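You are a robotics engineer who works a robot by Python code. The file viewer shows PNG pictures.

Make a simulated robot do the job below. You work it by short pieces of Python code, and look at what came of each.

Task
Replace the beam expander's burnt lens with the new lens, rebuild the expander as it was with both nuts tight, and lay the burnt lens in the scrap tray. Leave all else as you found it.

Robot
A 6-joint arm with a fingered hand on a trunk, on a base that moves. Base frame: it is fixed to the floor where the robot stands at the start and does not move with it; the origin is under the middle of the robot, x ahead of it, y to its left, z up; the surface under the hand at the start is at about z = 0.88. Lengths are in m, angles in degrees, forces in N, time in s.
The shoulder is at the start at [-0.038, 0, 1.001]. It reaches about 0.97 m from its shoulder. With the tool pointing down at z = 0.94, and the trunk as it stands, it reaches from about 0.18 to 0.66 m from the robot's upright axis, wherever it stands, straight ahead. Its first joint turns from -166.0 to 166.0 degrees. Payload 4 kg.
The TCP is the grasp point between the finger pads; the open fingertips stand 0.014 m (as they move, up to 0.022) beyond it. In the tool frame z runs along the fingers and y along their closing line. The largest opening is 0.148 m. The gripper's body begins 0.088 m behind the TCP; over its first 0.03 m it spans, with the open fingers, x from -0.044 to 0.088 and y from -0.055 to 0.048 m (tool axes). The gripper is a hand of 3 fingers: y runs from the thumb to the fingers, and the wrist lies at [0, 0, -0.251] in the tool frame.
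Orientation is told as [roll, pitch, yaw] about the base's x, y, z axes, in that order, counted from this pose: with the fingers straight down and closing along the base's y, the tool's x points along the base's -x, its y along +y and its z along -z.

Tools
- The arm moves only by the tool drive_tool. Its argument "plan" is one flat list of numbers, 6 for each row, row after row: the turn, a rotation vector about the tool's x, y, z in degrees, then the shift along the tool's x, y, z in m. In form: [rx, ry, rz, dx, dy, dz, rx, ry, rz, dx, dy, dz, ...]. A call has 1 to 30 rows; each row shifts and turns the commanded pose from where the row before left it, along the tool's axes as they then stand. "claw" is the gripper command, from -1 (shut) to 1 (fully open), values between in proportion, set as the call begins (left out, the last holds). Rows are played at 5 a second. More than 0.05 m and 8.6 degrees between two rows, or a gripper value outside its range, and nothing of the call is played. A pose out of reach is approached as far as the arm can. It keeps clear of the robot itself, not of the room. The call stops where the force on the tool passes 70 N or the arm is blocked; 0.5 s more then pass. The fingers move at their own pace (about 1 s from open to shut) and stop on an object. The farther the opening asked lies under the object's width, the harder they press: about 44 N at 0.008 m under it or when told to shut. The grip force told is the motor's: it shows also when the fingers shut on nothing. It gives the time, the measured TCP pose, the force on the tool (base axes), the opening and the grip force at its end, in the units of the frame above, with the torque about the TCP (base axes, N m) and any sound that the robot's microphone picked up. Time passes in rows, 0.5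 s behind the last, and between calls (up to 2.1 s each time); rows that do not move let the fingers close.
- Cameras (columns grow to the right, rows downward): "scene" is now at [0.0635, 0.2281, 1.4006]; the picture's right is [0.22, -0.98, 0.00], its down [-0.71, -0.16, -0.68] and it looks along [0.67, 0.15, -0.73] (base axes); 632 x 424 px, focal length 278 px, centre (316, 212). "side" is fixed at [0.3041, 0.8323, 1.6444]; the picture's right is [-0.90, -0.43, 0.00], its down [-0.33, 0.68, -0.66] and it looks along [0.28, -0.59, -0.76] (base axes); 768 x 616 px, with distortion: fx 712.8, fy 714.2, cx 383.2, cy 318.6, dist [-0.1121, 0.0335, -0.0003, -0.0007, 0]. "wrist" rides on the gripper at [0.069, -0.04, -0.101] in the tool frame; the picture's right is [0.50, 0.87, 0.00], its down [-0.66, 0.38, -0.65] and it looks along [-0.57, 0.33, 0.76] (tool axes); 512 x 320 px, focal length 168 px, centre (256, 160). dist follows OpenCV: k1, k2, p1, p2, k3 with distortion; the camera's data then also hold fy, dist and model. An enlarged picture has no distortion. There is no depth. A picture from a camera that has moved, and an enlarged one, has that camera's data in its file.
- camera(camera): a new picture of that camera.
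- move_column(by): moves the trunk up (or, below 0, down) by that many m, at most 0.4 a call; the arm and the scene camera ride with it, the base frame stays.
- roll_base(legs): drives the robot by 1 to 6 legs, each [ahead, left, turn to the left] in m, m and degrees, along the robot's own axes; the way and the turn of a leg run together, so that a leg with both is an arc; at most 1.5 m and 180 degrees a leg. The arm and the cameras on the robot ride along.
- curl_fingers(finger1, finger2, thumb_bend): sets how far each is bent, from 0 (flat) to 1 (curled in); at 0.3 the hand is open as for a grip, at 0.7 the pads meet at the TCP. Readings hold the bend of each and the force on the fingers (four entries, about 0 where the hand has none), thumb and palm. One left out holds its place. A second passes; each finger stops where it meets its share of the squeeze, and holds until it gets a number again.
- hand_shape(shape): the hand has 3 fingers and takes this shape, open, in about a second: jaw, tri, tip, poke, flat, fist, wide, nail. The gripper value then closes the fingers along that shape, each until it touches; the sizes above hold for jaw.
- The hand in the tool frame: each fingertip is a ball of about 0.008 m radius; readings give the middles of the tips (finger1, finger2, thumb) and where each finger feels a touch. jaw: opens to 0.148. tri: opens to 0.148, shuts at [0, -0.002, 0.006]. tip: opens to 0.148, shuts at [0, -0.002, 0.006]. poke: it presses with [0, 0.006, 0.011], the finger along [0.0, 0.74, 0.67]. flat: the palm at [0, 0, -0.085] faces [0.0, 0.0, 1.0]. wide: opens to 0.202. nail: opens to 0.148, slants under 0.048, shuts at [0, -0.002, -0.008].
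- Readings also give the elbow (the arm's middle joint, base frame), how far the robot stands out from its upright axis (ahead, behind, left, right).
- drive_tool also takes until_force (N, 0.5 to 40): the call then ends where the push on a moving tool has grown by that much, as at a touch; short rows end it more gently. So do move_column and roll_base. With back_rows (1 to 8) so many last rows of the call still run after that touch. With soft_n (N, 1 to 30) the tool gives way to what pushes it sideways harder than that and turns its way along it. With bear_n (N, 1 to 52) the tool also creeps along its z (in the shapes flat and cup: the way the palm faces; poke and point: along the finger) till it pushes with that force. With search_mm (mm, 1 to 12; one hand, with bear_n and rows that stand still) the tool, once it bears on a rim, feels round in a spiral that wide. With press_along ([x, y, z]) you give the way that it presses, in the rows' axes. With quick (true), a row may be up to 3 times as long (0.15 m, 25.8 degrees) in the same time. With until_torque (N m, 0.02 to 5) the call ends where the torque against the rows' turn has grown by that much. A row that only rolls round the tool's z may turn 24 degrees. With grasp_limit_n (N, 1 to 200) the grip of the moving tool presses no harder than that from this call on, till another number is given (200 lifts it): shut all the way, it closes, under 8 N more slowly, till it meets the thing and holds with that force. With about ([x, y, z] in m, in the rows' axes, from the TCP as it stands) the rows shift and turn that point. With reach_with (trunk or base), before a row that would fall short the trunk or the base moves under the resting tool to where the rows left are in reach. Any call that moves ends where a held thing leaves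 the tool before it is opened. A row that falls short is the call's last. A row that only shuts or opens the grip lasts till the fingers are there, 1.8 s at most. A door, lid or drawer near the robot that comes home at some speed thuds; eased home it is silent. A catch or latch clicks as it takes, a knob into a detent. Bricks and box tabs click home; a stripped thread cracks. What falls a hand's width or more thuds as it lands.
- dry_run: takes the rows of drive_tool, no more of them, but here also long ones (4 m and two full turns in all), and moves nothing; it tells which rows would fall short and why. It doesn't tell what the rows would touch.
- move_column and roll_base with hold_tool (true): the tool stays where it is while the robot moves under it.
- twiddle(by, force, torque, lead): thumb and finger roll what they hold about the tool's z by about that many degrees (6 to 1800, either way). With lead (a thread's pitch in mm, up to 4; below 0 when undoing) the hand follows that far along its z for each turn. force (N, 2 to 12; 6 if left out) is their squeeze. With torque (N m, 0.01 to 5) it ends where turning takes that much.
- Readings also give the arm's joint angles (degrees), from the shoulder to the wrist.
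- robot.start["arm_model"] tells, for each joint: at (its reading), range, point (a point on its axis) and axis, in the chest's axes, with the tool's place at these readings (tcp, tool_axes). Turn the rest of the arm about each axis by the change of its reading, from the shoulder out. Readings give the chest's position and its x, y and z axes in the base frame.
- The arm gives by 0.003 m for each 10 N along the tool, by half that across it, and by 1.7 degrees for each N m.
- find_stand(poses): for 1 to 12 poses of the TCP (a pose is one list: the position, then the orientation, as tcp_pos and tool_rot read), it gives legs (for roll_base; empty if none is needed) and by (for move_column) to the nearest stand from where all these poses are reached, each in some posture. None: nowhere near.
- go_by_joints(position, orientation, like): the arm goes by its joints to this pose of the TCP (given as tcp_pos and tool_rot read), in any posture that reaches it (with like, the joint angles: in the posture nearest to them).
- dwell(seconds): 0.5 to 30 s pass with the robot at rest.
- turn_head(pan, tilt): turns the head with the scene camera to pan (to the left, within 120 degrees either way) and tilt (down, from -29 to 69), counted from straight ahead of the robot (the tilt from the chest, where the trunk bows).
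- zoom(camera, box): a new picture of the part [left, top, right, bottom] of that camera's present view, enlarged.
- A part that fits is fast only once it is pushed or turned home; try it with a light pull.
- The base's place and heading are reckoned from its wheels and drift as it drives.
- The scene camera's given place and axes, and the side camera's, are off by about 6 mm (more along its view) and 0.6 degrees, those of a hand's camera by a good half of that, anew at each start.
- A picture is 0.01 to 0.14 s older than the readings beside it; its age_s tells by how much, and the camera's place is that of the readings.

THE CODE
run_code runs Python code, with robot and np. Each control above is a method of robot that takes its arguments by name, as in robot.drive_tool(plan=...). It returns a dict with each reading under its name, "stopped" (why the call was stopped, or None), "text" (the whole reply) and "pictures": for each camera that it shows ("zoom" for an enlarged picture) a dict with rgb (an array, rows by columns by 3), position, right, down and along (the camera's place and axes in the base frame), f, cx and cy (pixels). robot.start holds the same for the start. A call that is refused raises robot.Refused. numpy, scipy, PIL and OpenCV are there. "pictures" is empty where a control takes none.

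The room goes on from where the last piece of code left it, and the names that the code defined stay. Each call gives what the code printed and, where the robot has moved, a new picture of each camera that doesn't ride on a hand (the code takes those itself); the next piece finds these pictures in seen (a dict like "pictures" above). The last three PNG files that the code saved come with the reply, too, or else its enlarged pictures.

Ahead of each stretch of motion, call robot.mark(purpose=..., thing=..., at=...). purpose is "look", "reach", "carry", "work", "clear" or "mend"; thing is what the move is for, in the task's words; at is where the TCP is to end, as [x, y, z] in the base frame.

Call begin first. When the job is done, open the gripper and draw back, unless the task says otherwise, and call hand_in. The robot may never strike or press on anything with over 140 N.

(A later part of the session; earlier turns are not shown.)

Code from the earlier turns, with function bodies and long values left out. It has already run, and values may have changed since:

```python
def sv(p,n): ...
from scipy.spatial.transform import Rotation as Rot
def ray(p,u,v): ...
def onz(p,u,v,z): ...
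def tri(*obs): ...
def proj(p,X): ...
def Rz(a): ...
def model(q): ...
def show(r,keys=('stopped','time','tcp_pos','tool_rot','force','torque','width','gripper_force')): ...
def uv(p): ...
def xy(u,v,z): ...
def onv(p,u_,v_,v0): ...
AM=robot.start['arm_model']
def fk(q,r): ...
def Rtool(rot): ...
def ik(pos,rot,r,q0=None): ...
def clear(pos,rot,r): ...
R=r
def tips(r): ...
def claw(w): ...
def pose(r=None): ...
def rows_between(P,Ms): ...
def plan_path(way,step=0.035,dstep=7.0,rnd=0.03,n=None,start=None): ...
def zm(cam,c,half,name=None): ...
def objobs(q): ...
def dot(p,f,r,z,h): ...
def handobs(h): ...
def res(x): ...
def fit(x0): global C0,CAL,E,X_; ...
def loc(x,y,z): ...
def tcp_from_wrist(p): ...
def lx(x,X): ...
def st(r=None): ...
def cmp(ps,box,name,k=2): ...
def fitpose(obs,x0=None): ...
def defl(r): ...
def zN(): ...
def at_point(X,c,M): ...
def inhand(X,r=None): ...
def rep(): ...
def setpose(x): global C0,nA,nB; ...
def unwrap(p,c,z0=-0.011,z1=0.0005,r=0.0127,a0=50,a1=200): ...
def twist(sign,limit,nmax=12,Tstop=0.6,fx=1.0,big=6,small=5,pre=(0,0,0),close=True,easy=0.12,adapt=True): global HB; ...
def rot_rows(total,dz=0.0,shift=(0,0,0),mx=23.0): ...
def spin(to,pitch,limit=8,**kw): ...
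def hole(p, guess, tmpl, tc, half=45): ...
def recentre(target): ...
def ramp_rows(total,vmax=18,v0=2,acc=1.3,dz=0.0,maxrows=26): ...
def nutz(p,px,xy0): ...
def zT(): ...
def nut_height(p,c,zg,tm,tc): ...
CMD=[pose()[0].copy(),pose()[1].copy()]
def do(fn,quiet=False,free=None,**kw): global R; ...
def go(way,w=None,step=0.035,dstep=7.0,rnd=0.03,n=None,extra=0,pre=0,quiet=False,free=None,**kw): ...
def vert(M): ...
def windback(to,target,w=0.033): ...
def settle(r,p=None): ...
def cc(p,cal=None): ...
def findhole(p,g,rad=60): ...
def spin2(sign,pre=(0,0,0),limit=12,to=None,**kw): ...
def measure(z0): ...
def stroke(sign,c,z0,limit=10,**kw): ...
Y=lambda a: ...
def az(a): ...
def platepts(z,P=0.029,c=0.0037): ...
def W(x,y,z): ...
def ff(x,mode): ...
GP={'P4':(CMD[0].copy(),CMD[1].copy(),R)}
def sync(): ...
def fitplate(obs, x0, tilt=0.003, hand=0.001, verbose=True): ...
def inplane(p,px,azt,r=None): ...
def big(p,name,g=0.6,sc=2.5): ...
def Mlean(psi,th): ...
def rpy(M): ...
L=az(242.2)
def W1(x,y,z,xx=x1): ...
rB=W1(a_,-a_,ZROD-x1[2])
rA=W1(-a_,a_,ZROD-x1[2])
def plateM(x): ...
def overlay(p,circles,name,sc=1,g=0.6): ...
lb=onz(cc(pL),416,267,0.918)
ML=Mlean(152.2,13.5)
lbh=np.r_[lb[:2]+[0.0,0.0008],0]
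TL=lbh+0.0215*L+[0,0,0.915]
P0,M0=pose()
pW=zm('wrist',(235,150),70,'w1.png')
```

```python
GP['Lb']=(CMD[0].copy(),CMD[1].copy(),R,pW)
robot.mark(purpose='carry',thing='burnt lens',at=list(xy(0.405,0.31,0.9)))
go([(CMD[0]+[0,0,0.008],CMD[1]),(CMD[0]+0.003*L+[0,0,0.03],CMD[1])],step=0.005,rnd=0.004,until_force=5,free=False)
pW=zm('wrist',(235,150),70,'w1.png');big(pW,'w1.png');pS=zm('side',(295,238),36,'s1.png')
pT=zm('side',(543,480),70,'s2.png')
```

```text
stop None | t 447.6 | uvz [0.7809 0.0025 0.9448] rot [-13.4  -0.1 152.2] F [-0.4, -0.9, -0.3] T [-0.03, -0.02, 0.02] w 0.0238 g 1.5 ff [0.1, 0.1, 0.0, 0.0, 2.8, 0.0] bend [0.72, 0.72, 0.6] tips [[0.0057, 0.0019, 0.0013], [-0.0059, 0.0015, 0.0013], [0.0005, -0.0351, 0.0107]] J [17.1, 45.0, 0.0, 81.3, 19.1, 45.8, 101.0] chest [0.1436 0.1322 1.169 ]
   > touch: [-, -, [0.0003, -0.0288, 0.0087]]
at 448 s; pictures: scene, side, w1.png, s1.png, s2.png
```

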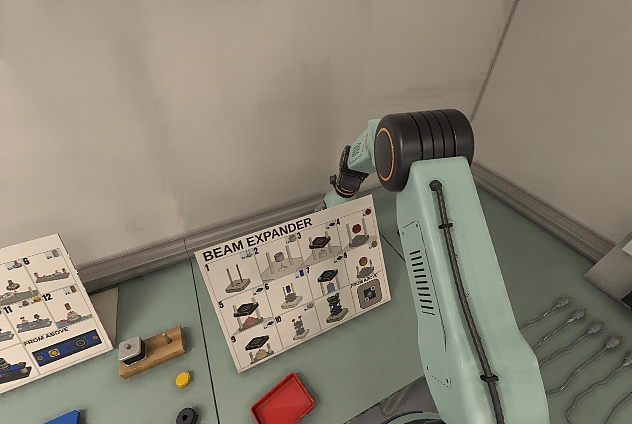

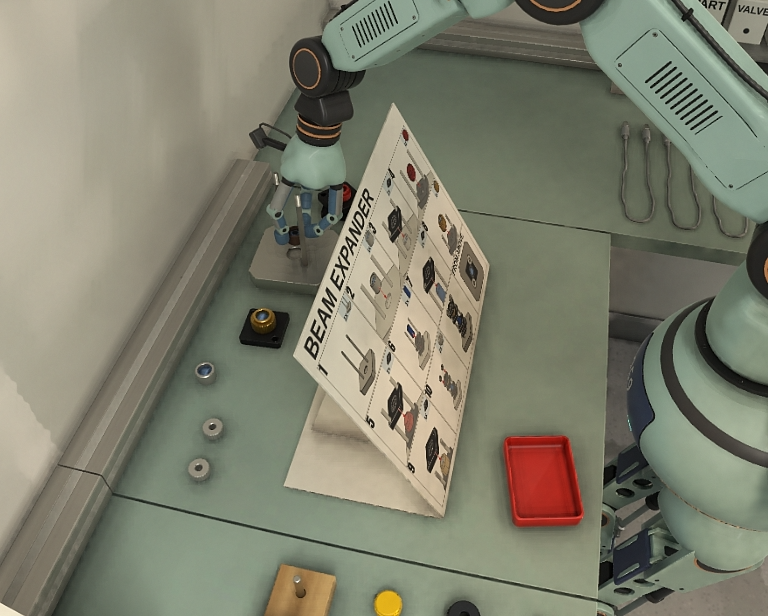

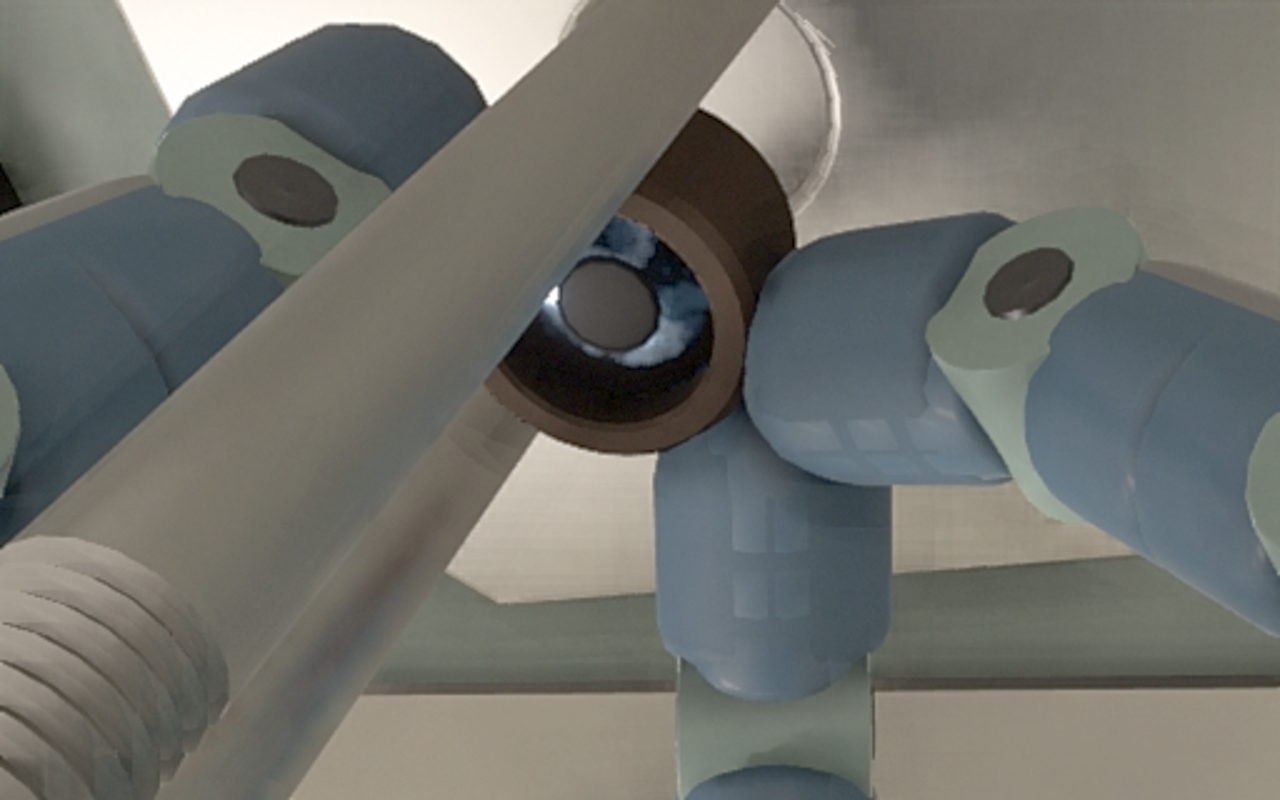

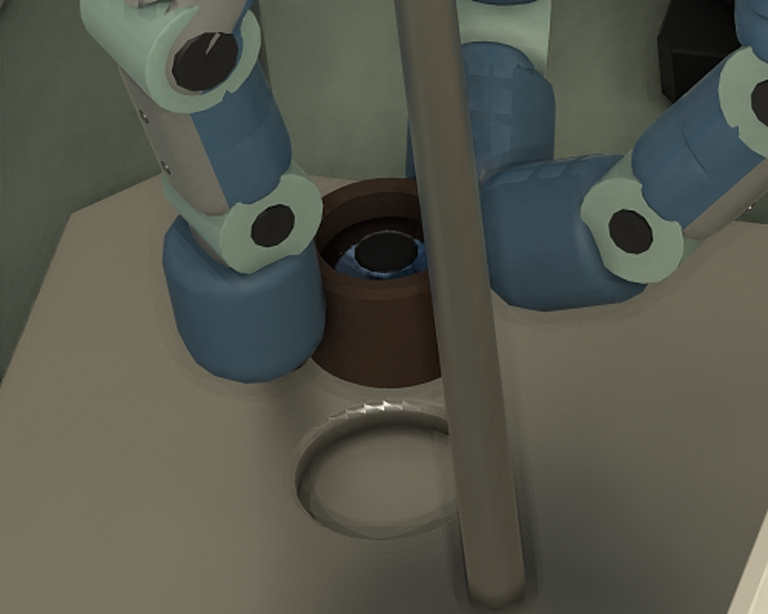

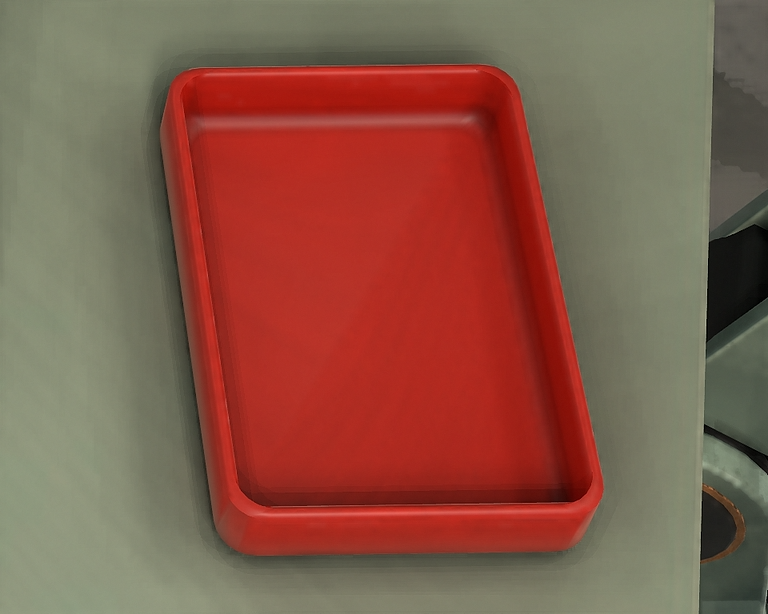

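```python
q=cc(pT)
a=onz(q,400,555,0.8805);o,d=ray(q,400,514)
# height where the rim ray passes over the foot of the near wall
s_=((a-o)[:2]@d[:2])/(d[:2]@d[:2]);print('rim z',(o+d*s_)[2])
TC=np.array([onz(q,*px,0.8995) for px in[(166,68),(516,65),(607,507),(226,513)]]);print(np.array([uv(x) for x in TC]))
TI=np.array([onz(q,*px,0.8995) for px in[(179,75),(507,73),(596,503),(239,508)]]);print(np.array([uv(x) for x in TI]))
ct=TI.mean(0);e=(TI[2]+TI[3]-TI[0]-TI[1])/2;print(uv(ct),'long',np.linalg.norm(e),'az',np.degrees(np.arctan2(e[1],e[0])),'short',np.linalg.norm(TI[1]+TI[2]-TI[0]-TI[3])/2)
print([ (AM['range'][i]) for i in range(7)])
sc=robot.camera(camera='scene')['pictures']['scene'];sc['cam']='scene'
print(proj(cc(sc),TC).round(0))
pZ=zm('scene',(283,385),50,'s1.png');print(proj(cc(pZ),TC).round(0))
cLb=inhand(lb,GP['Lb'][2])+np.array([0,0.0007,0]);print(cLb)
big(zm('scene',(300,290),130),'s2.png',0.8,1.5)
```

```text
rim z 0.89735579635887
[[0.452  0.2614 0.8995]
 [0.3745 0.2425 0.8995]
 [0.3492 0.3467 0.8995]
 [0.4266 0.3662 0.8995]]
[[0.4489 0.2626 0.8995]
 [0.3763 0.2451 0.8995]
 [0.3515 0.3463 0.8995]
 [0.4241 0.3645 0.8995]]
[0.4002 0.3046 0.8995] long 0.1045395161592242 az 116.72951194099788 short 0.07473486088334802
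[[-164.0, 164.0], [-84.0, 118.0], [0.0, 0.0], [2.0, 147.0], [-164.0, 164.0], [-115.0, 115.0], [-172.0, 172.0]]
[[294. 370.]
 [316. 404.]
 [271. 446.]
 [250. 406.]]
[[382. 121.]
 [522. 330.]
 [241. 592.]
 [110. 346.]]
[ 0.0009 -0.0168  0.0011]
at 448 s; pictures: s1.png, s2.png
```

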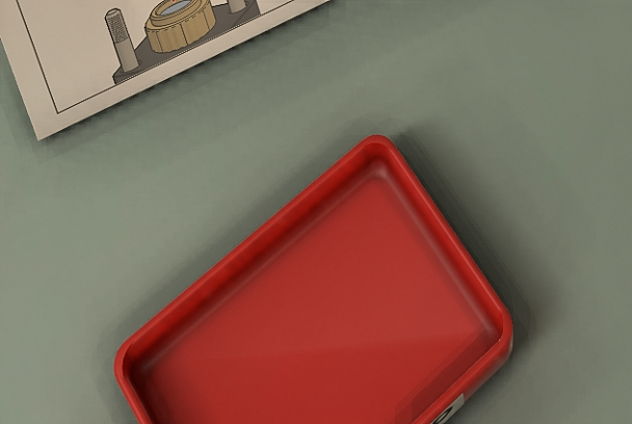

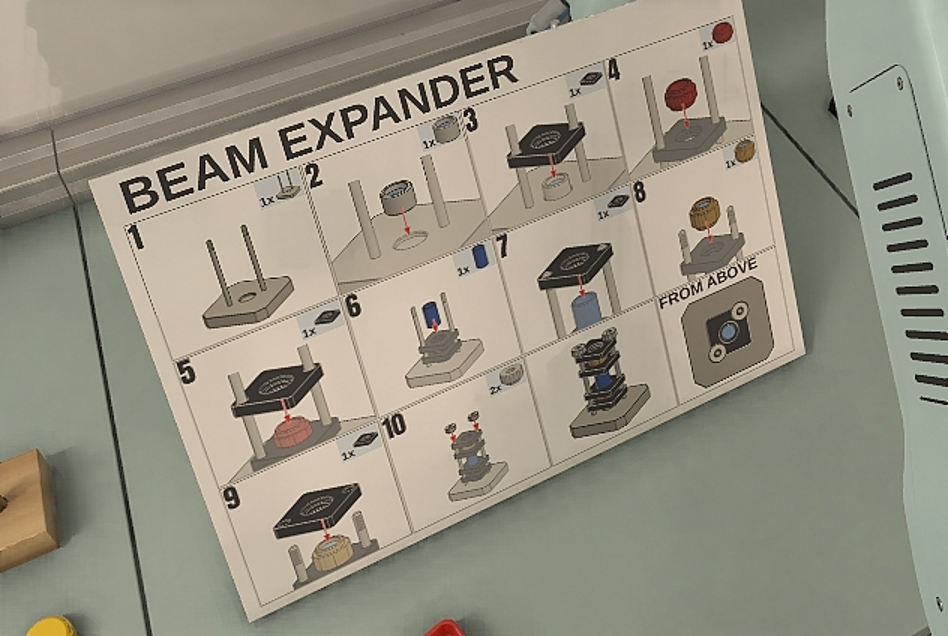

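```python
def Mtilt(psi,azl,th): return Rot.from_rotvec(np.radians(th)*np.cross([0,0,1],az(azl))).as_matrix()@Y(psi)
ct=np.array([onz(cc(pT),*px,0.898) for px in[(179,75),(507,73),(596,503),(239,508)]]).mean(0)
MT=Mtilt(190,51,6)
TT=np.r_[ct[:2],0]+0.016*az(280)+[0,0,0.925]
sync()
p0=CMD[0].copy()
way=[(p0+0.004*L+[0,0,0.115],CMD[1]),(xy(0.765,0.02,1.215),Mlean(160,8)),(xy(0.56,0.19,1.215),Mtilt(178,45,4)),(xy(0.425,0.28,1.03),Mtilt(187,51,6)),(TT,MT)]
PP,MM=plan_path(way,0.036,7,0.05,None,start=(CMD[0],CMD[1]));print(len(PP))
q0=None
for p_,M_ in zip(PP,MM):
    q0,e=ik(p_,rpy(M_),R,q0);_,_,pts,_=fk(q0,R)
    a,b=uv(pts[4]),uv(pts[5]);s_=np.linspace(0,1,50)[:,None]*(b-a)+a
    print(uv(p_),q0.round(0),round(e,4),np.hypot(s_[:,0]-0.65,s_[:,2]-1.152).min().round(3),'cam',uv(p_+M_@np.array([0.069,-0.04,-0.101])))
plan=rows_between(PP,MM)
print(robot.dry_run(plan=plan)['text'])
```

```text
31
[0.7809 0.0025 0.9448] [ 17.  45.   0.  81.  19.  46. 101.] 0.0 0.089 cam [ 0.8434 -0.031   1.0522]
[0.7809 0.0025 0.9479] [ 17.  45.   0.  81.  19.  46. 101.] 0.0 0.091 cam [ 0.8433 -0.031   1.0553]
[0.7807 0.0022 0.9572] [ 17.  44.   0.  81.  19.  47. 101.] 0.0 0.098 cam [ 0.8431 -0.0313  1.0646]
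[0.7803 0.0018 0.9727] [ 17.  43.   0.  81.  18.  49. 102.] 0.0 0.108 cam [ 0.8428 -0.0317  1.0801]
[0.7798 0.0012 0.9944] [ 17.  41.   0.  80.  18.  51. 103.] 0.0 0.124 cam [ 0.8423 -0.0323  1.1018]
[0.7791 0.0007 1.0223] [ 18.  39.  -0.  79.  17.  54. 104.] 0.0 0.146 cam [ 0.8416 -0.0327  1.1297]
[0.7777 0.0015 1.0562] [ 17.  36.  -0.  78.  16.  58. 105.] 0.0 0.174 cam [ 0.8409 -0.0307  1.1636]
[0.7753 0.0042 1.0931] [ 17.  34.  -0.  75.  14.  63. 106.] 0.0 0.208 cam [ 0.8401 -0.0254  1.2003]
[0.7723 0.0088 1.1299] [ 16.  32.  -0.  72.  12.  68. 107.] 0.0 0.242 cam [ 0.8393 -0.017   1.2367]
[0.7691 0.0137 1.1666] [ 16.  31.   0.  68.  11.  74. 107.] 0.0 0.276 cam [ 0.8382 -0.008   1.2729]
[0.7602 0.0228 1.1951] [ 14.  29.   0.  66.   9.  78. 107.] 0.0 0.302 cam [0.8315 0.0056 1.3008]
[0.7427 0.0383 1.2111] [ 13.  26.  -0.  68.   8.  80. 107.] 0.0 0.316 cam [0.8162 0.026  1.316 ]
[0.7167 0.06   1.215 ] [ 10.  21.   0.  75.   6.  78. 107.] 0.0 0.318 cam [0.7924 0.0532 1.3189]
[0.6881 0.0838 1.215 ] [  8.  17.  -0.  82.   4.  77. 108.] 0.0 0.315 cam [0.7657 0.0826 1.3177]
[0.6595 0.1075 1.215 ] [  4.  12.   0.  88.   3.  76. 109.] 0.0 0.314 cam [0.7387 0.112  1.3163]
[0.6308 0.1313 1.215 ] [  1.   8.   0.  93.   1.  75. 110.] 0.0 0.314 cam [0.7114 0.1415 1.3148]
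[0.6022 0.155  1.215 ] [ -3.   5.   0.  98.  -0.  75. 112.] 0.0 0.316 cam [0.6839 0.171  1.3131]
[0.5749 0.177  1.2102] [ -7.   2.   0. 103.  -1.  74. 114.] 0.0 0.315 cam [0.6573 0.1981 1.3068]
[0.5505 0.1956 1.196 ] [-11.  -0.   0. 108.  -2.  72. 116.] 0.0 0.306 cam [0.6331 0.2207 1.2915]
[0.5288 0.2108 1.1723] [-14.  -1.  -0. 113.  -3.  68. 118.] 0.0 0.29 cam [0.6114 0.2385 1.267 ]
[0.5084 0.2244 1.1443] [-17.  -2.  -0. 119.  -3.  64. 120.] 0.0 0.272 cam [0.5907 0.2543 1.2386]
[0.488  0.238  1.1163] [-20.  -2.   0. 124.  -3.  59. 123.] 0.0 0.258 cam [0.57   0.2701 1.2101]
[0.4676 0.2516 1.0884] [-24.  -1.   0. 129.  -4.  54. 125.] 0.0 0.247 cam [0.5493 0.2859 1.1817]
[0.4474 0.265  1.0602] [-28.   1.  -0. 133.  -4.  48. 128.] 0.0 0.241 cam [0.5287 0.3014 1.1531]
[0.4305 0.2752 1.0298] [-31.   3.   0. 136.  -4.  43. 130.] 0.0 0.236 cam [0.5113 0.3136 1.1223]
[0.4184 0.2815 0.9995] [-33.   7.   0. 139.  -5.  36. 132.] 0.0 0.232 cam [0.4987 0.3213 1.0919]
[0.411  0.2842 0.9731] [-34.  11.   0. 141.  -5.  31. 133.] 0.0 0.229 cam [0.4908 0.3251 1.0654]
[0.4058 0.2858 0.952 ] [-34.  14.  -0. 142.  -6.  26. 134.] 0.0 0.229 cam [0.4853 0.3274 1.0443]
[0.4022 0.2869 0.937 ] [-35.  17.   0. 143.  -7.  23. 135.] 0.0 0.23 cam [0.4814 0.329  1.0293]
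[0.3999 0.2875 0.928 ] [-35.  18.   0. 143.  -7.  21. 135.] 0.0 0.231 cam [0.479  0.33   1.0203]
[0.3992 0.2878 0.925 ] [-35.  19.   0. 143.  -8.  21. 135.] 0.0 0.231 cam [0.4782 0.3303 1.0173]
every row is in reach
fingertips at the last pose, as now bent (base frame): [[0.331, 0.37, 0.923], [0.319, 0.368, 0.924], [0.318, 0.404, 0.912]]
at 448 s; pictures: scene, side
```

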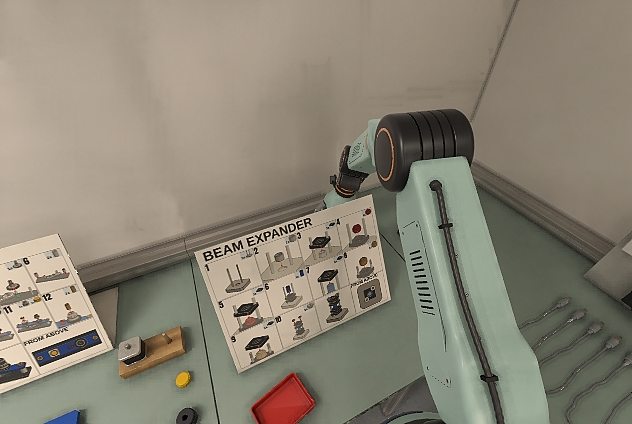

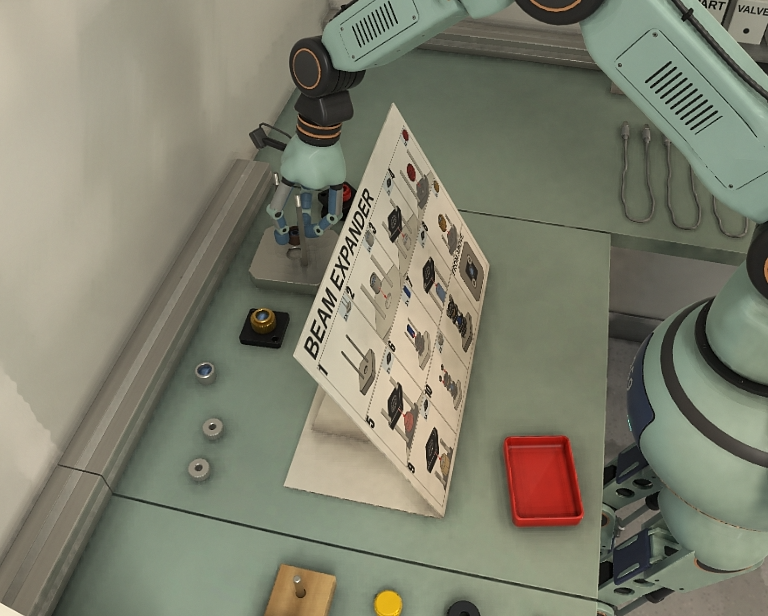

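```python
robot.mark(purpose='carry',thing='burnt lens',at=list(TT-[0,0,0.018]))
do('drive_tool',plan=plan,free=False)
print(uv(CMD[0]),rpy(CMD[1]))
pW=zm('wrist',(235,140),130,'w1.png');big(pW,'w1.png',0.7,2);pS=zm('side',(543,470),80,'s1.png')
```

```text
stop None | t 453.8 | uvz [0.3989 0.2877 0.924 ] rot [   3.6   -4.3 -170.4] F [-0.5, -0.5, -0.3] T [0.02, 0.02, -0.03] w 0.0234 g 1.5 ff [0.0, 0.0, 0.1, 0.0, 2.6, 0.0] bend [0.72, 0.72, 0.6] tips [[0.0057, 0.0021, 0.0009], [-0.0059, 0.0015, 0.0013], [0.0005, -0.0351, 0.0107]] J [-34.9, 18.8, 0.0, 143.5, -7.5, 20.1, 135.4] chest [0.1435 0.1322 1.169 ]
   > touch: [-, -, [0.0, -0.0288, 0.0088]]
[0.3992 0.2878 0.925 ] [   3.9446   -4.5247 -170.1559]
at 454 s; pictures: scene, side, w1.png, s1.png
```

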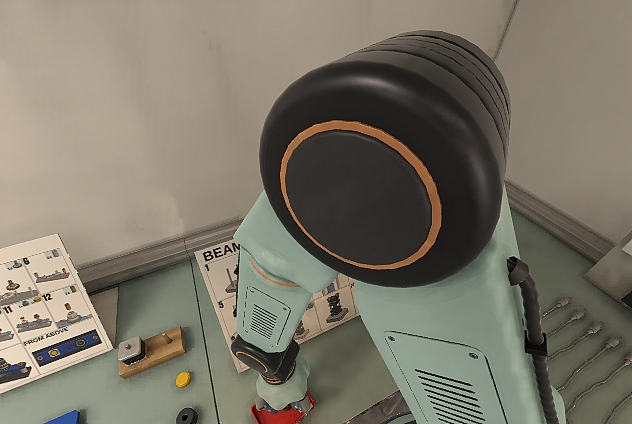

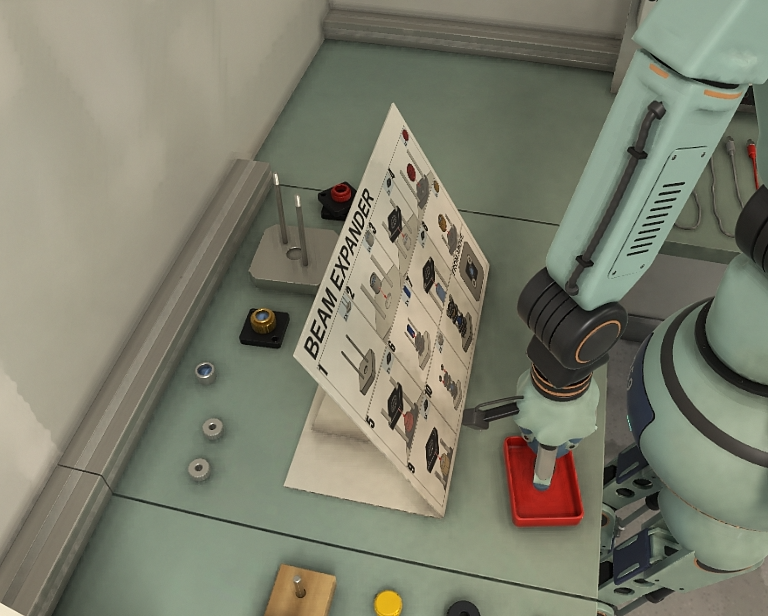

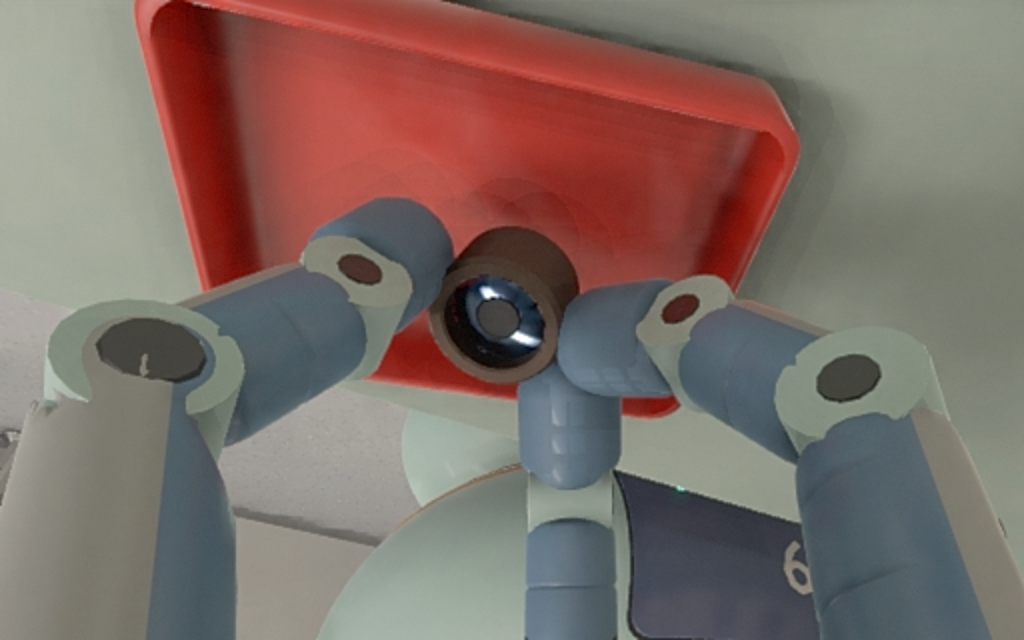

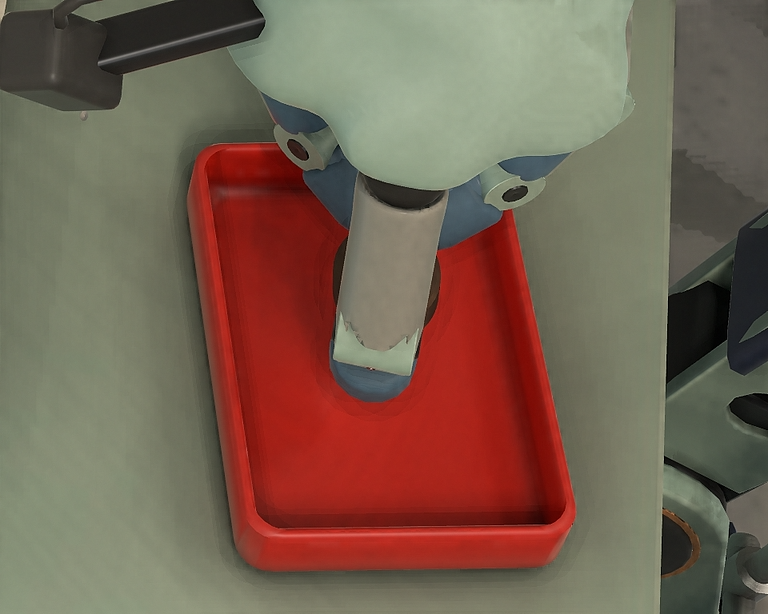

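```python
go([(CMD[0]+[0,0,-0.022],CMD[1])],step=0.003,until_force=1.5,free=False)
if R['tcp_pos'][2]<0.912:
    robot.mark(purpose='clear',thing='burnt lens',at=list(CMD[0]+[0,0,0.05]))
    do('curl_fingers',thumb_bend=0.46)
pW=zm('wrist',(235,140),130,'w1.png');big(pW,'w1.png',0.7,2)
pN=zm('side',(205,372),24,'s1.png');pR=zm('side',(292,250),30,'s2.png')
```

```text
stop stopped in row 10: the force on the tool changed by as much as was asked; the commanded pose now lies on the row's line, as far along as the tool got | t 456.2 | uvz [0.4005 0.2881 0.9066] rot [   3.5   -4.3 -170.5] F [-0.3, -0.5, -0.6] T [0.02, 0.03, -0.03] w 0.023 g 1.4 ff [0.1, 0.0, 0.0, 0.0, 2.9, 0.1] bend [0.72, 0.72, 0.6] tips [[0.0057, 0.0021, 0.0009], [-0.0059, 0.0015, 0.0013], [-0.0009, -0.0341, 0.0097]] J [-34.7, 22.2, 0.0, 143.3, -8.9, 16.9, 136.6] chest [0.1435 0.1322 1.169 ]
   > touch: [-, -, [-0.0013, -0.0293, 0.0092]]
   > stopped in row 10: the force on the tool changed by as much as was asked; the commanded pose now lies on the row's line, as far along as the tool got
stop None | t 457.5 | uvz [0.4005 0.2881 0.9067] rot [   3.5   -4.3 -170.5] F [0.8, -0.4, -0.2] T [-0.01, 0.0, -0.02] w 0.0362 g 0.1 ff [0.0, 0.1, 0.0, 0.0, 0.0, 0.1] bend [0.73, 0.72, 0.51] tips [[0.0052, 0.0008, -0.0003], [-0.0061, 0.001, 0.001], [0.0002, -0.0487, 0.0086]] J [-34.7, 22.2, 0.0, 143.3, -8.9, 16.9, 136.6] chest [0.1435 0.1322 1.169 ]
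   > mean force: [0.04, 0.03, -0.13]
at 457 s; pictures: scene, side, w1.png, s1.png, s2.png
```

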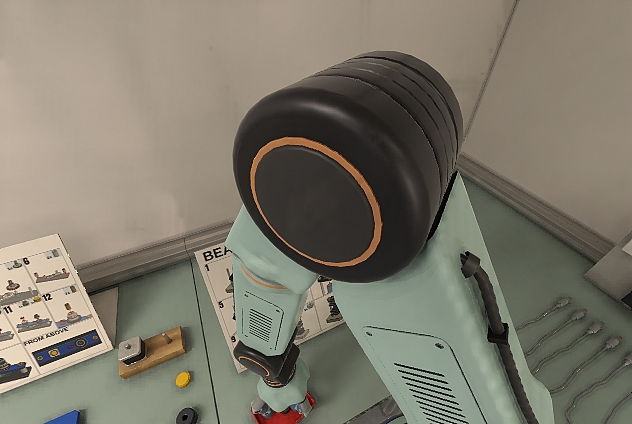

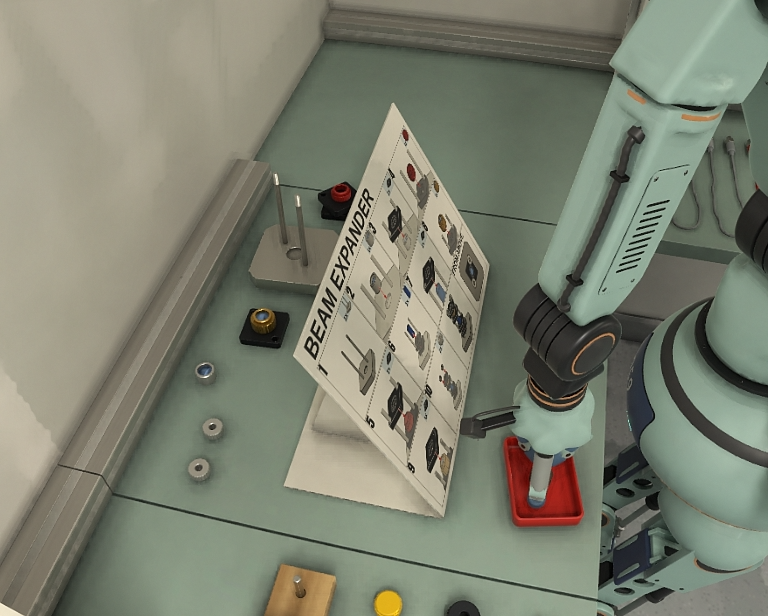

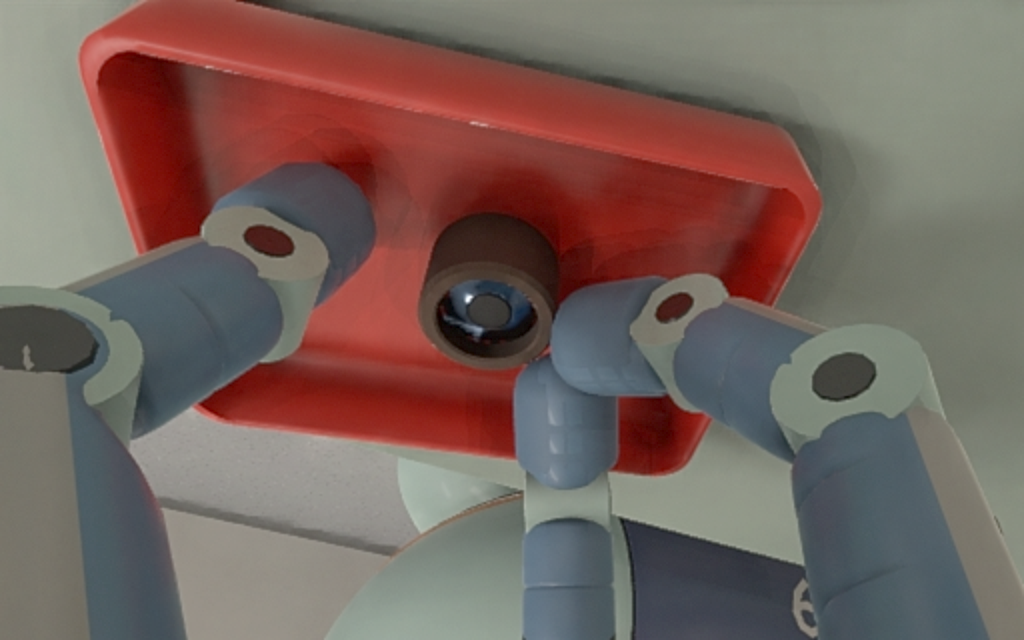

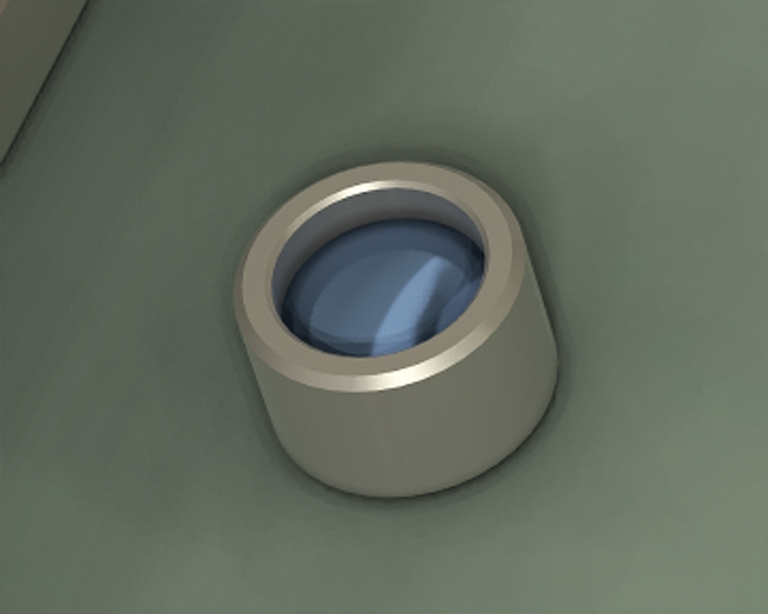

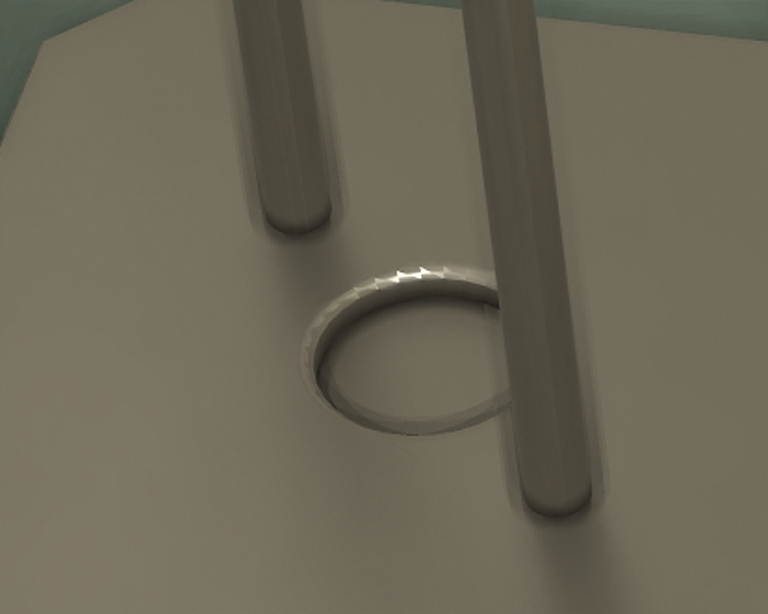

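```python
ln=onz(cc(pN),379,272,0.898);print(uv(ln))
TN=np.r_[ln[:2],0]+0.0215*L+[0,0,0.896]
print(clear(TN,rpy(ML),R))
sync();p0=CMD[0].copy()
way=[(p0+0.003*az(280)+[0,0,0.03],CMD[1]),(xy(0.425,0.285,1.03),Mtilt(187,51,6)),(xy(0.56,0.27,1.215),Mtilt(175,45,2)),(xy(0.79,0.24,1.215),Mlean(158,8)),(TN+0.004*L+[0,0,0.15],ML),(TN+0.002*L+[0,0,0.03],ML)]
PP,MM=plan_path(way,0.04,7,0.05,None,start=(CMD[0],CMD[1]));print(len(PP))
q0=None
for p_,M_ in list(zip(PP,MM))[::2]:
    q0,e=ik(p_,rpy(M_),R,q0);_,_,pts,_=fk(q0,R)
    a,b=uv(pts[4]),uv(pts[5]);s_=np.linspace(0,1,50)[:,None]*(b-a)+a
    print(uv(p_),q0.round(0),round(e,4),np.hypot(s_[:,0]-0.65,s_[:,2]-1.152).min().round(3),'cam',uv(p_+M_@np.array([0.069,-0.04,-0.101])))
plan=rows_between(PP,MM)
if len(PP)<=31: print(robot.dry_run(plan=plan)['text'])
```

```text
[0.8466 0.2484 0.898 ]
(array([ -5.1,  53.3,   0. ,  73.1,  13.9,  40.5, 125.9]), np.float64(0.0), np.float64(0.085))
30
[0.4005 0.2881 0.9067] [-35.  22.  -0. 143.  -9.  17. 136.] 0.0 0.23 cam [0.4793 0.3295 0.9996]
[0.4004 0.2868 0.9197] [-34.  20.  -0. 144.  -8.  19. 135.] 0.0 0.231 cam [0.4792 0.3282 1.0126]
[0.4073 0.2855 0.9581] [-34.  13.   0. 142.  -6.  27. 133.] 0.0 0.23 cam [0.4866 0.3262 1.0509]
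[0.4259 0.2844 1.0199] [-32.   5.  -0. 137.  -4.  41. 132.] 0.0 0.235 cam [0.5065 0.3229 1.1126]
[0.4645 0.2806 1.0842] [-29.   1.  -0. 128.  -3.  53. 130.] 0.0 0.248 cam [0.5458 0.3135 1.1784]
[0.5093 0.2756 1.1455] [-25.   0.   0. 117.  -3.  63. 129.] 0.0 0.275 cam [0.5907 0.3018 1.2416]
[0.5576 0.2701 1.1995] [-21.   2.   0. 104.  -2.  72. 129.] 0.0 0.31 cam [0.6386 0.2889 1.2978]
[0.6253 0.2615 1.215 ] [-16.  10.   0.  92.   0.  74. 129.] 0.0 0.315 cam [0.7047 0.2693 1.316 ]
[0.7007 0.2516 1.215 ] [-12.  19.  -0.  78.   3.  76. 129.] 0.0 0.316 cam [0.7771 0.2472 1.3185]
[0.7703 0.2423 1.2076] [ -8.  29.   0.  63.   5.  78. 131.] 0.0 0.314 cam [0.8425 0.2264 1.3129]
[0.8042 0.2361 1.1547] [ -7.  34.   0.  64.   7.  71. 132.] 0.0 0.271 cam [0.8724 0.2121 1.2612]
[0.8213 0.2315 1.0808] [ -5.  38.  -0.  69.  10.  60. 131.] 0.0 0.212 cam [0.8856 0.2011 1.1881]
[0.8301 0.2297 1.0079] [ -5.  43.  -0.  72.  12.  51. 129.] 0.0 0.157 cam [0.8924 0.1963 1.1154]
[0.8309 0.2303 0.9555] [ -5.  48.  -0.  74.  13.  46. 128.] 0.0 0.121 cam [0.8932 0.1968 1.063 ]
[0.8312 0.2306 0.9293] [ -5.  50.  -0.  74.  13.  43. 127.] 0.0 0.105 cam [0.8935 0.1971 1.0368]
every row is in reach
fingertips at the last pose, as now bent (base frame): [[0.761, 0.411, 0.926], [0.751, 0.416, 0.925], [0.78, 0.458, 0.929]]
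at 457 s; pictures: scene, side
```

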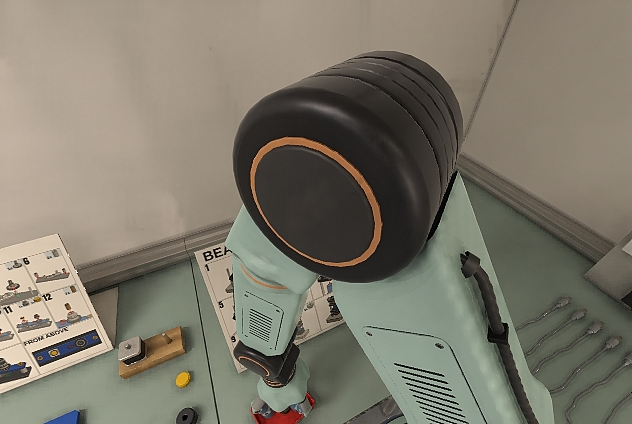

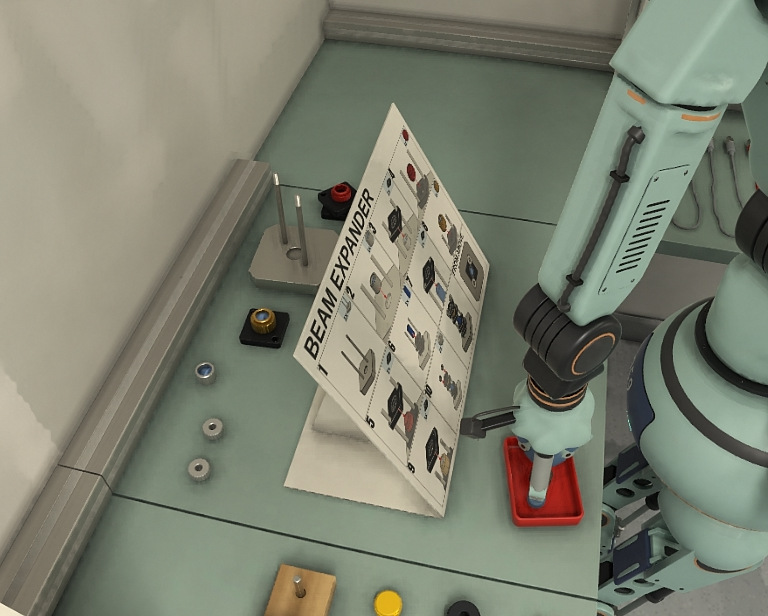

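```python
robot.mark(purpose='reach',thing='new lens',at=list(TN))
do('drive_tool',plan=plan,free=False)
print(uv(CMD[0]),rpy(CMD[1]))
pW=zm('wrist',(235,125),70,'w1.png');overlay(pW,[(ln,0.0127,'yellow'),(ln,0.0094,'yellow'),(np.r_[ln[:2],0.8805],0.0127,'cyan')],'w1.png',2.5);pS=zm('side',(210,360),45,'s1.png');pT2=zm('side',(543,480),70,'s2.png')
```

```text
stop None | t 463.7 | uvz [0.8309 0.2324 0.9256] rot [-13.1  -0.  152.5] F [0.2, 0.7, -0.8] T [-0.02, 0.01, 0.01] w 0.0388 g 0.1 ff [0.0, 0.0, 0.1, 0.1, 0.0, 0.0] bend [0.73, 0.72, 0.46] tips [[0.0052, 0.0008, -0.0003], [-0.0061, 0.001, 0.001], [-0.0001, -0.0527, 0.0065]] J [-5.3, 50.4, 0.0, 73.4, 12.9, 43.2, 127.0] chest [0.1435 0.1322 1.169 ]
[0.8312 0.2306 0.926 ] [-13.5   0.  152.2]
at 464 s; pictures: scene, side, w1.png, s1.png, s2.png
```

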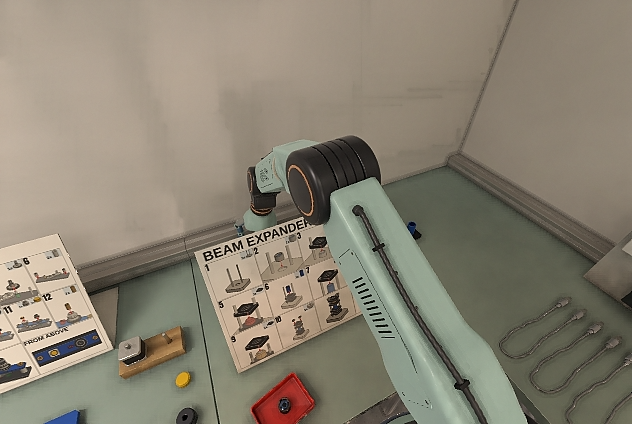

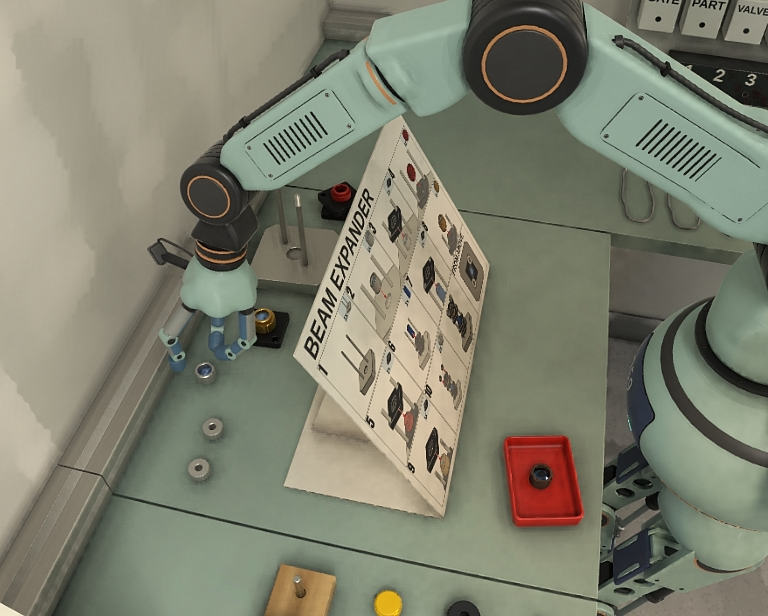

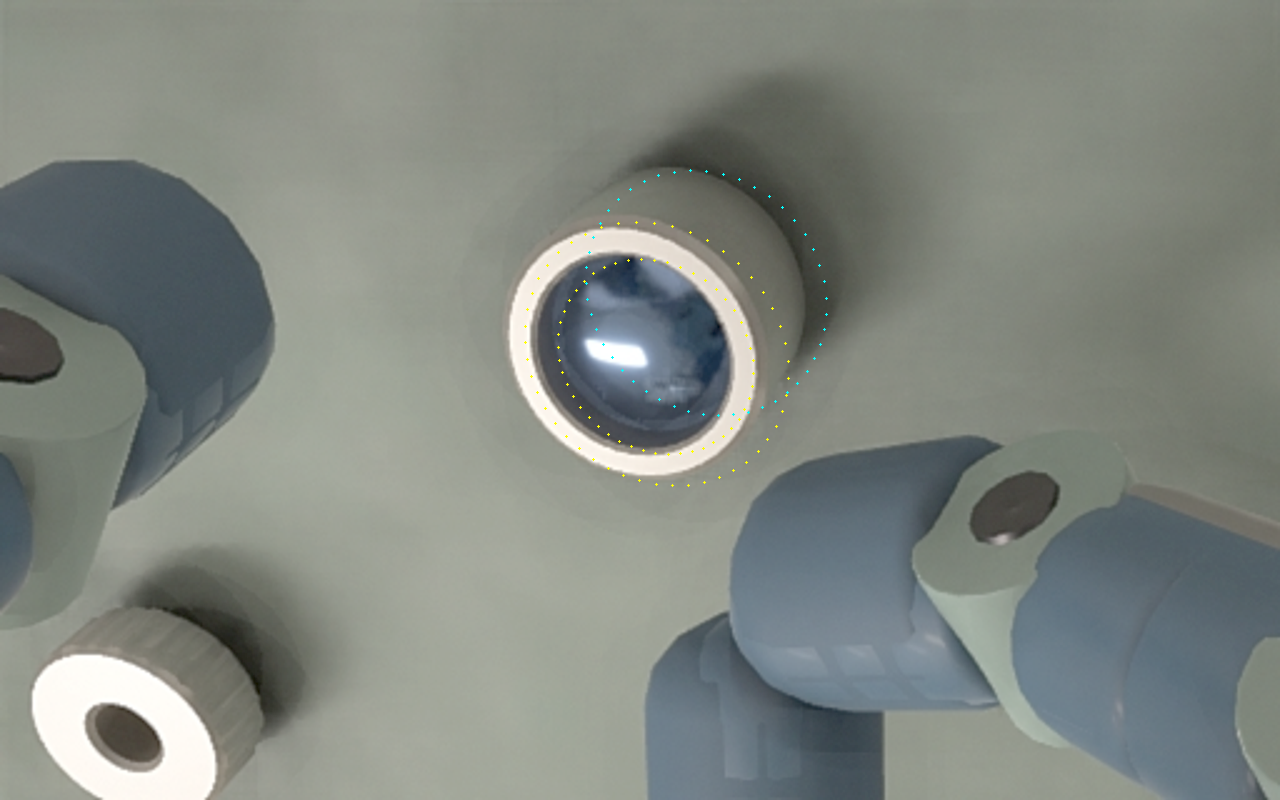

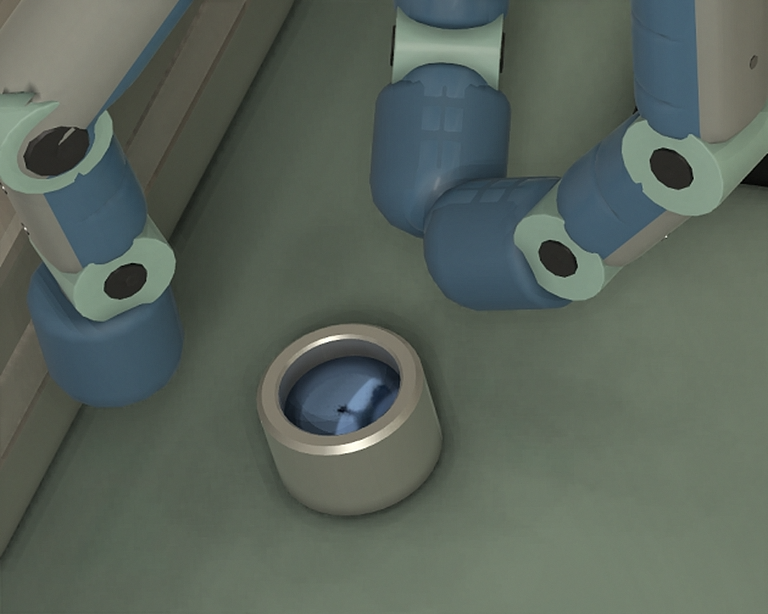

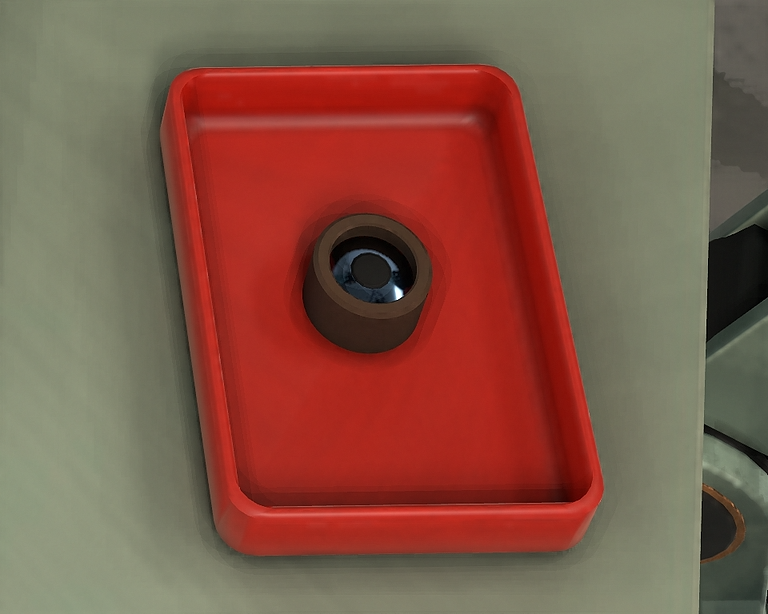

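```python
def rel_from_wrist(p,px,z):
    r=p['R'];X=onz(cc(p),px[0],px[1],z);P,M=pose(r);return X-P,X
d_,X=rel_from_wrist(pW,(633/2.5,352/2.5),0.898);print(uv(X),d_)
P0,M0=pose()
CMD[1]=Rot.from_matrix(np.array([CMD[1],M0])).mean().as_matrix()
lnc=CMD[0]+d_;lnc[2]=0.898;print(uv(lnc))
TN=np.r_[lnc[:2],0]+0.019*L+[0,0,0.8962]
go([(TN+0.003*L+[0,0,0.013],ML),(TN+0.002*L+[0,0,0.002],ML),(TN,ML)],step=0.005,rnd=0.002,until_force=2,grasp_limit_n=9,free=False)
pW=zm('wrist',(235,150),70,'w0.png')
if not R['stopped']:
    do('curl_fingers',thumb_bend=0.68)
    do('drive_tool',plan=[0.0]*6*3,free=False)
print(uv(tips(R)[0]),uv(tips(R)[1]),uv(tips(R)[2]))
pW=zm('wrist',(235,150),70,'w1.png');big(pW,'w1.png');pS=zm('side',(210,365),36,'s1.png')
```

```text
[0.8477 0.2504 0.898 ] [ 0.0123  0.0213 -0.0276]
[0.848  0.2487 0.898 ]
stop None | t 465.8 | uvz [0.8349 0.2368 0.8958] rot [-13.1  -0.  152.5] F [0.1, 1.0, 0.5] T [0.03, 0.01, -0.01] w 0.0386 g 0.1 ff [0.0, 0.0, 0.0, 0.0, 0.0, 0.0] bend [0.73, 0.72, 0.46] tips [[0.0047, 0.0006, -0.0002], [-0.0061, 0.001, 0.001], [-0.0001, -0.0527, 0.0065]] J [-5.5, 54.0, 0.0, 71.6, 13.2, 41.5, 126.7] chest [0.1435 0.1322 1.169 ]
stop None | t 467.1 | uvz [0.8356 0.2363 0.8965] rot [-13.2  -0.  152.5] F [0.5, -0.1, 0.8] T [0.03, 0.01, -0.03] w 0.0244 g 1.3 ff [0.0, 0.0, 0.0, 0.0, 1.8, 0.0] bend [0.73, 0.72, 0.59] tips [[0.0052, 0.0009, -0.0005], [-0.0061, 0.001, 0.001], [-0.0002, -0.0374, 0.0096]] J [-5.5, 54.0, 0.0, 71.6, 13.2, 41.4, 126.7] chest [0.1435 0.1322 1.169 ]
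   > mean force: [-0.18, 0.01, -0.1]
   > touch: [-, -, [-0.0002, -0.0318, 0.0072]]
stop None | t 467.8 | uvz [0.8352 0.2366 0.8962] rot [-13.2  -0.  152.5] F [0.2, 1.2, 2.3] T [-0.01, -0.03, 0.04] w 0.0229 g 2.4 ff [0.0, 0.1, 0.0, 0.1, 5.1, 0.1] bend [0.73, 0.72, 0.61] tips [[0.005, 0.0026, 0.0015], [-0.0072, 0.0013, 0.0016], [0.0007, -0.0341, 0.0102]] J [-5.5, 53.9, 0.0, 71.7, 13.3, 41.4, 126.7] chest [0.1434 0.1322 1.169 ]
   > mean force: [0.3, 0.41, 1.39]
   > touch: [-, -, [-0.0014, -0.0294, 0.0085]]
[0.8376 0.2317 0.8941] [0.8292 0.2406 0.8943] [0.8588 0.2631 0.894 ]
at 468 s; pictures: scene, side, w0.png, w1.png, s1.png
```

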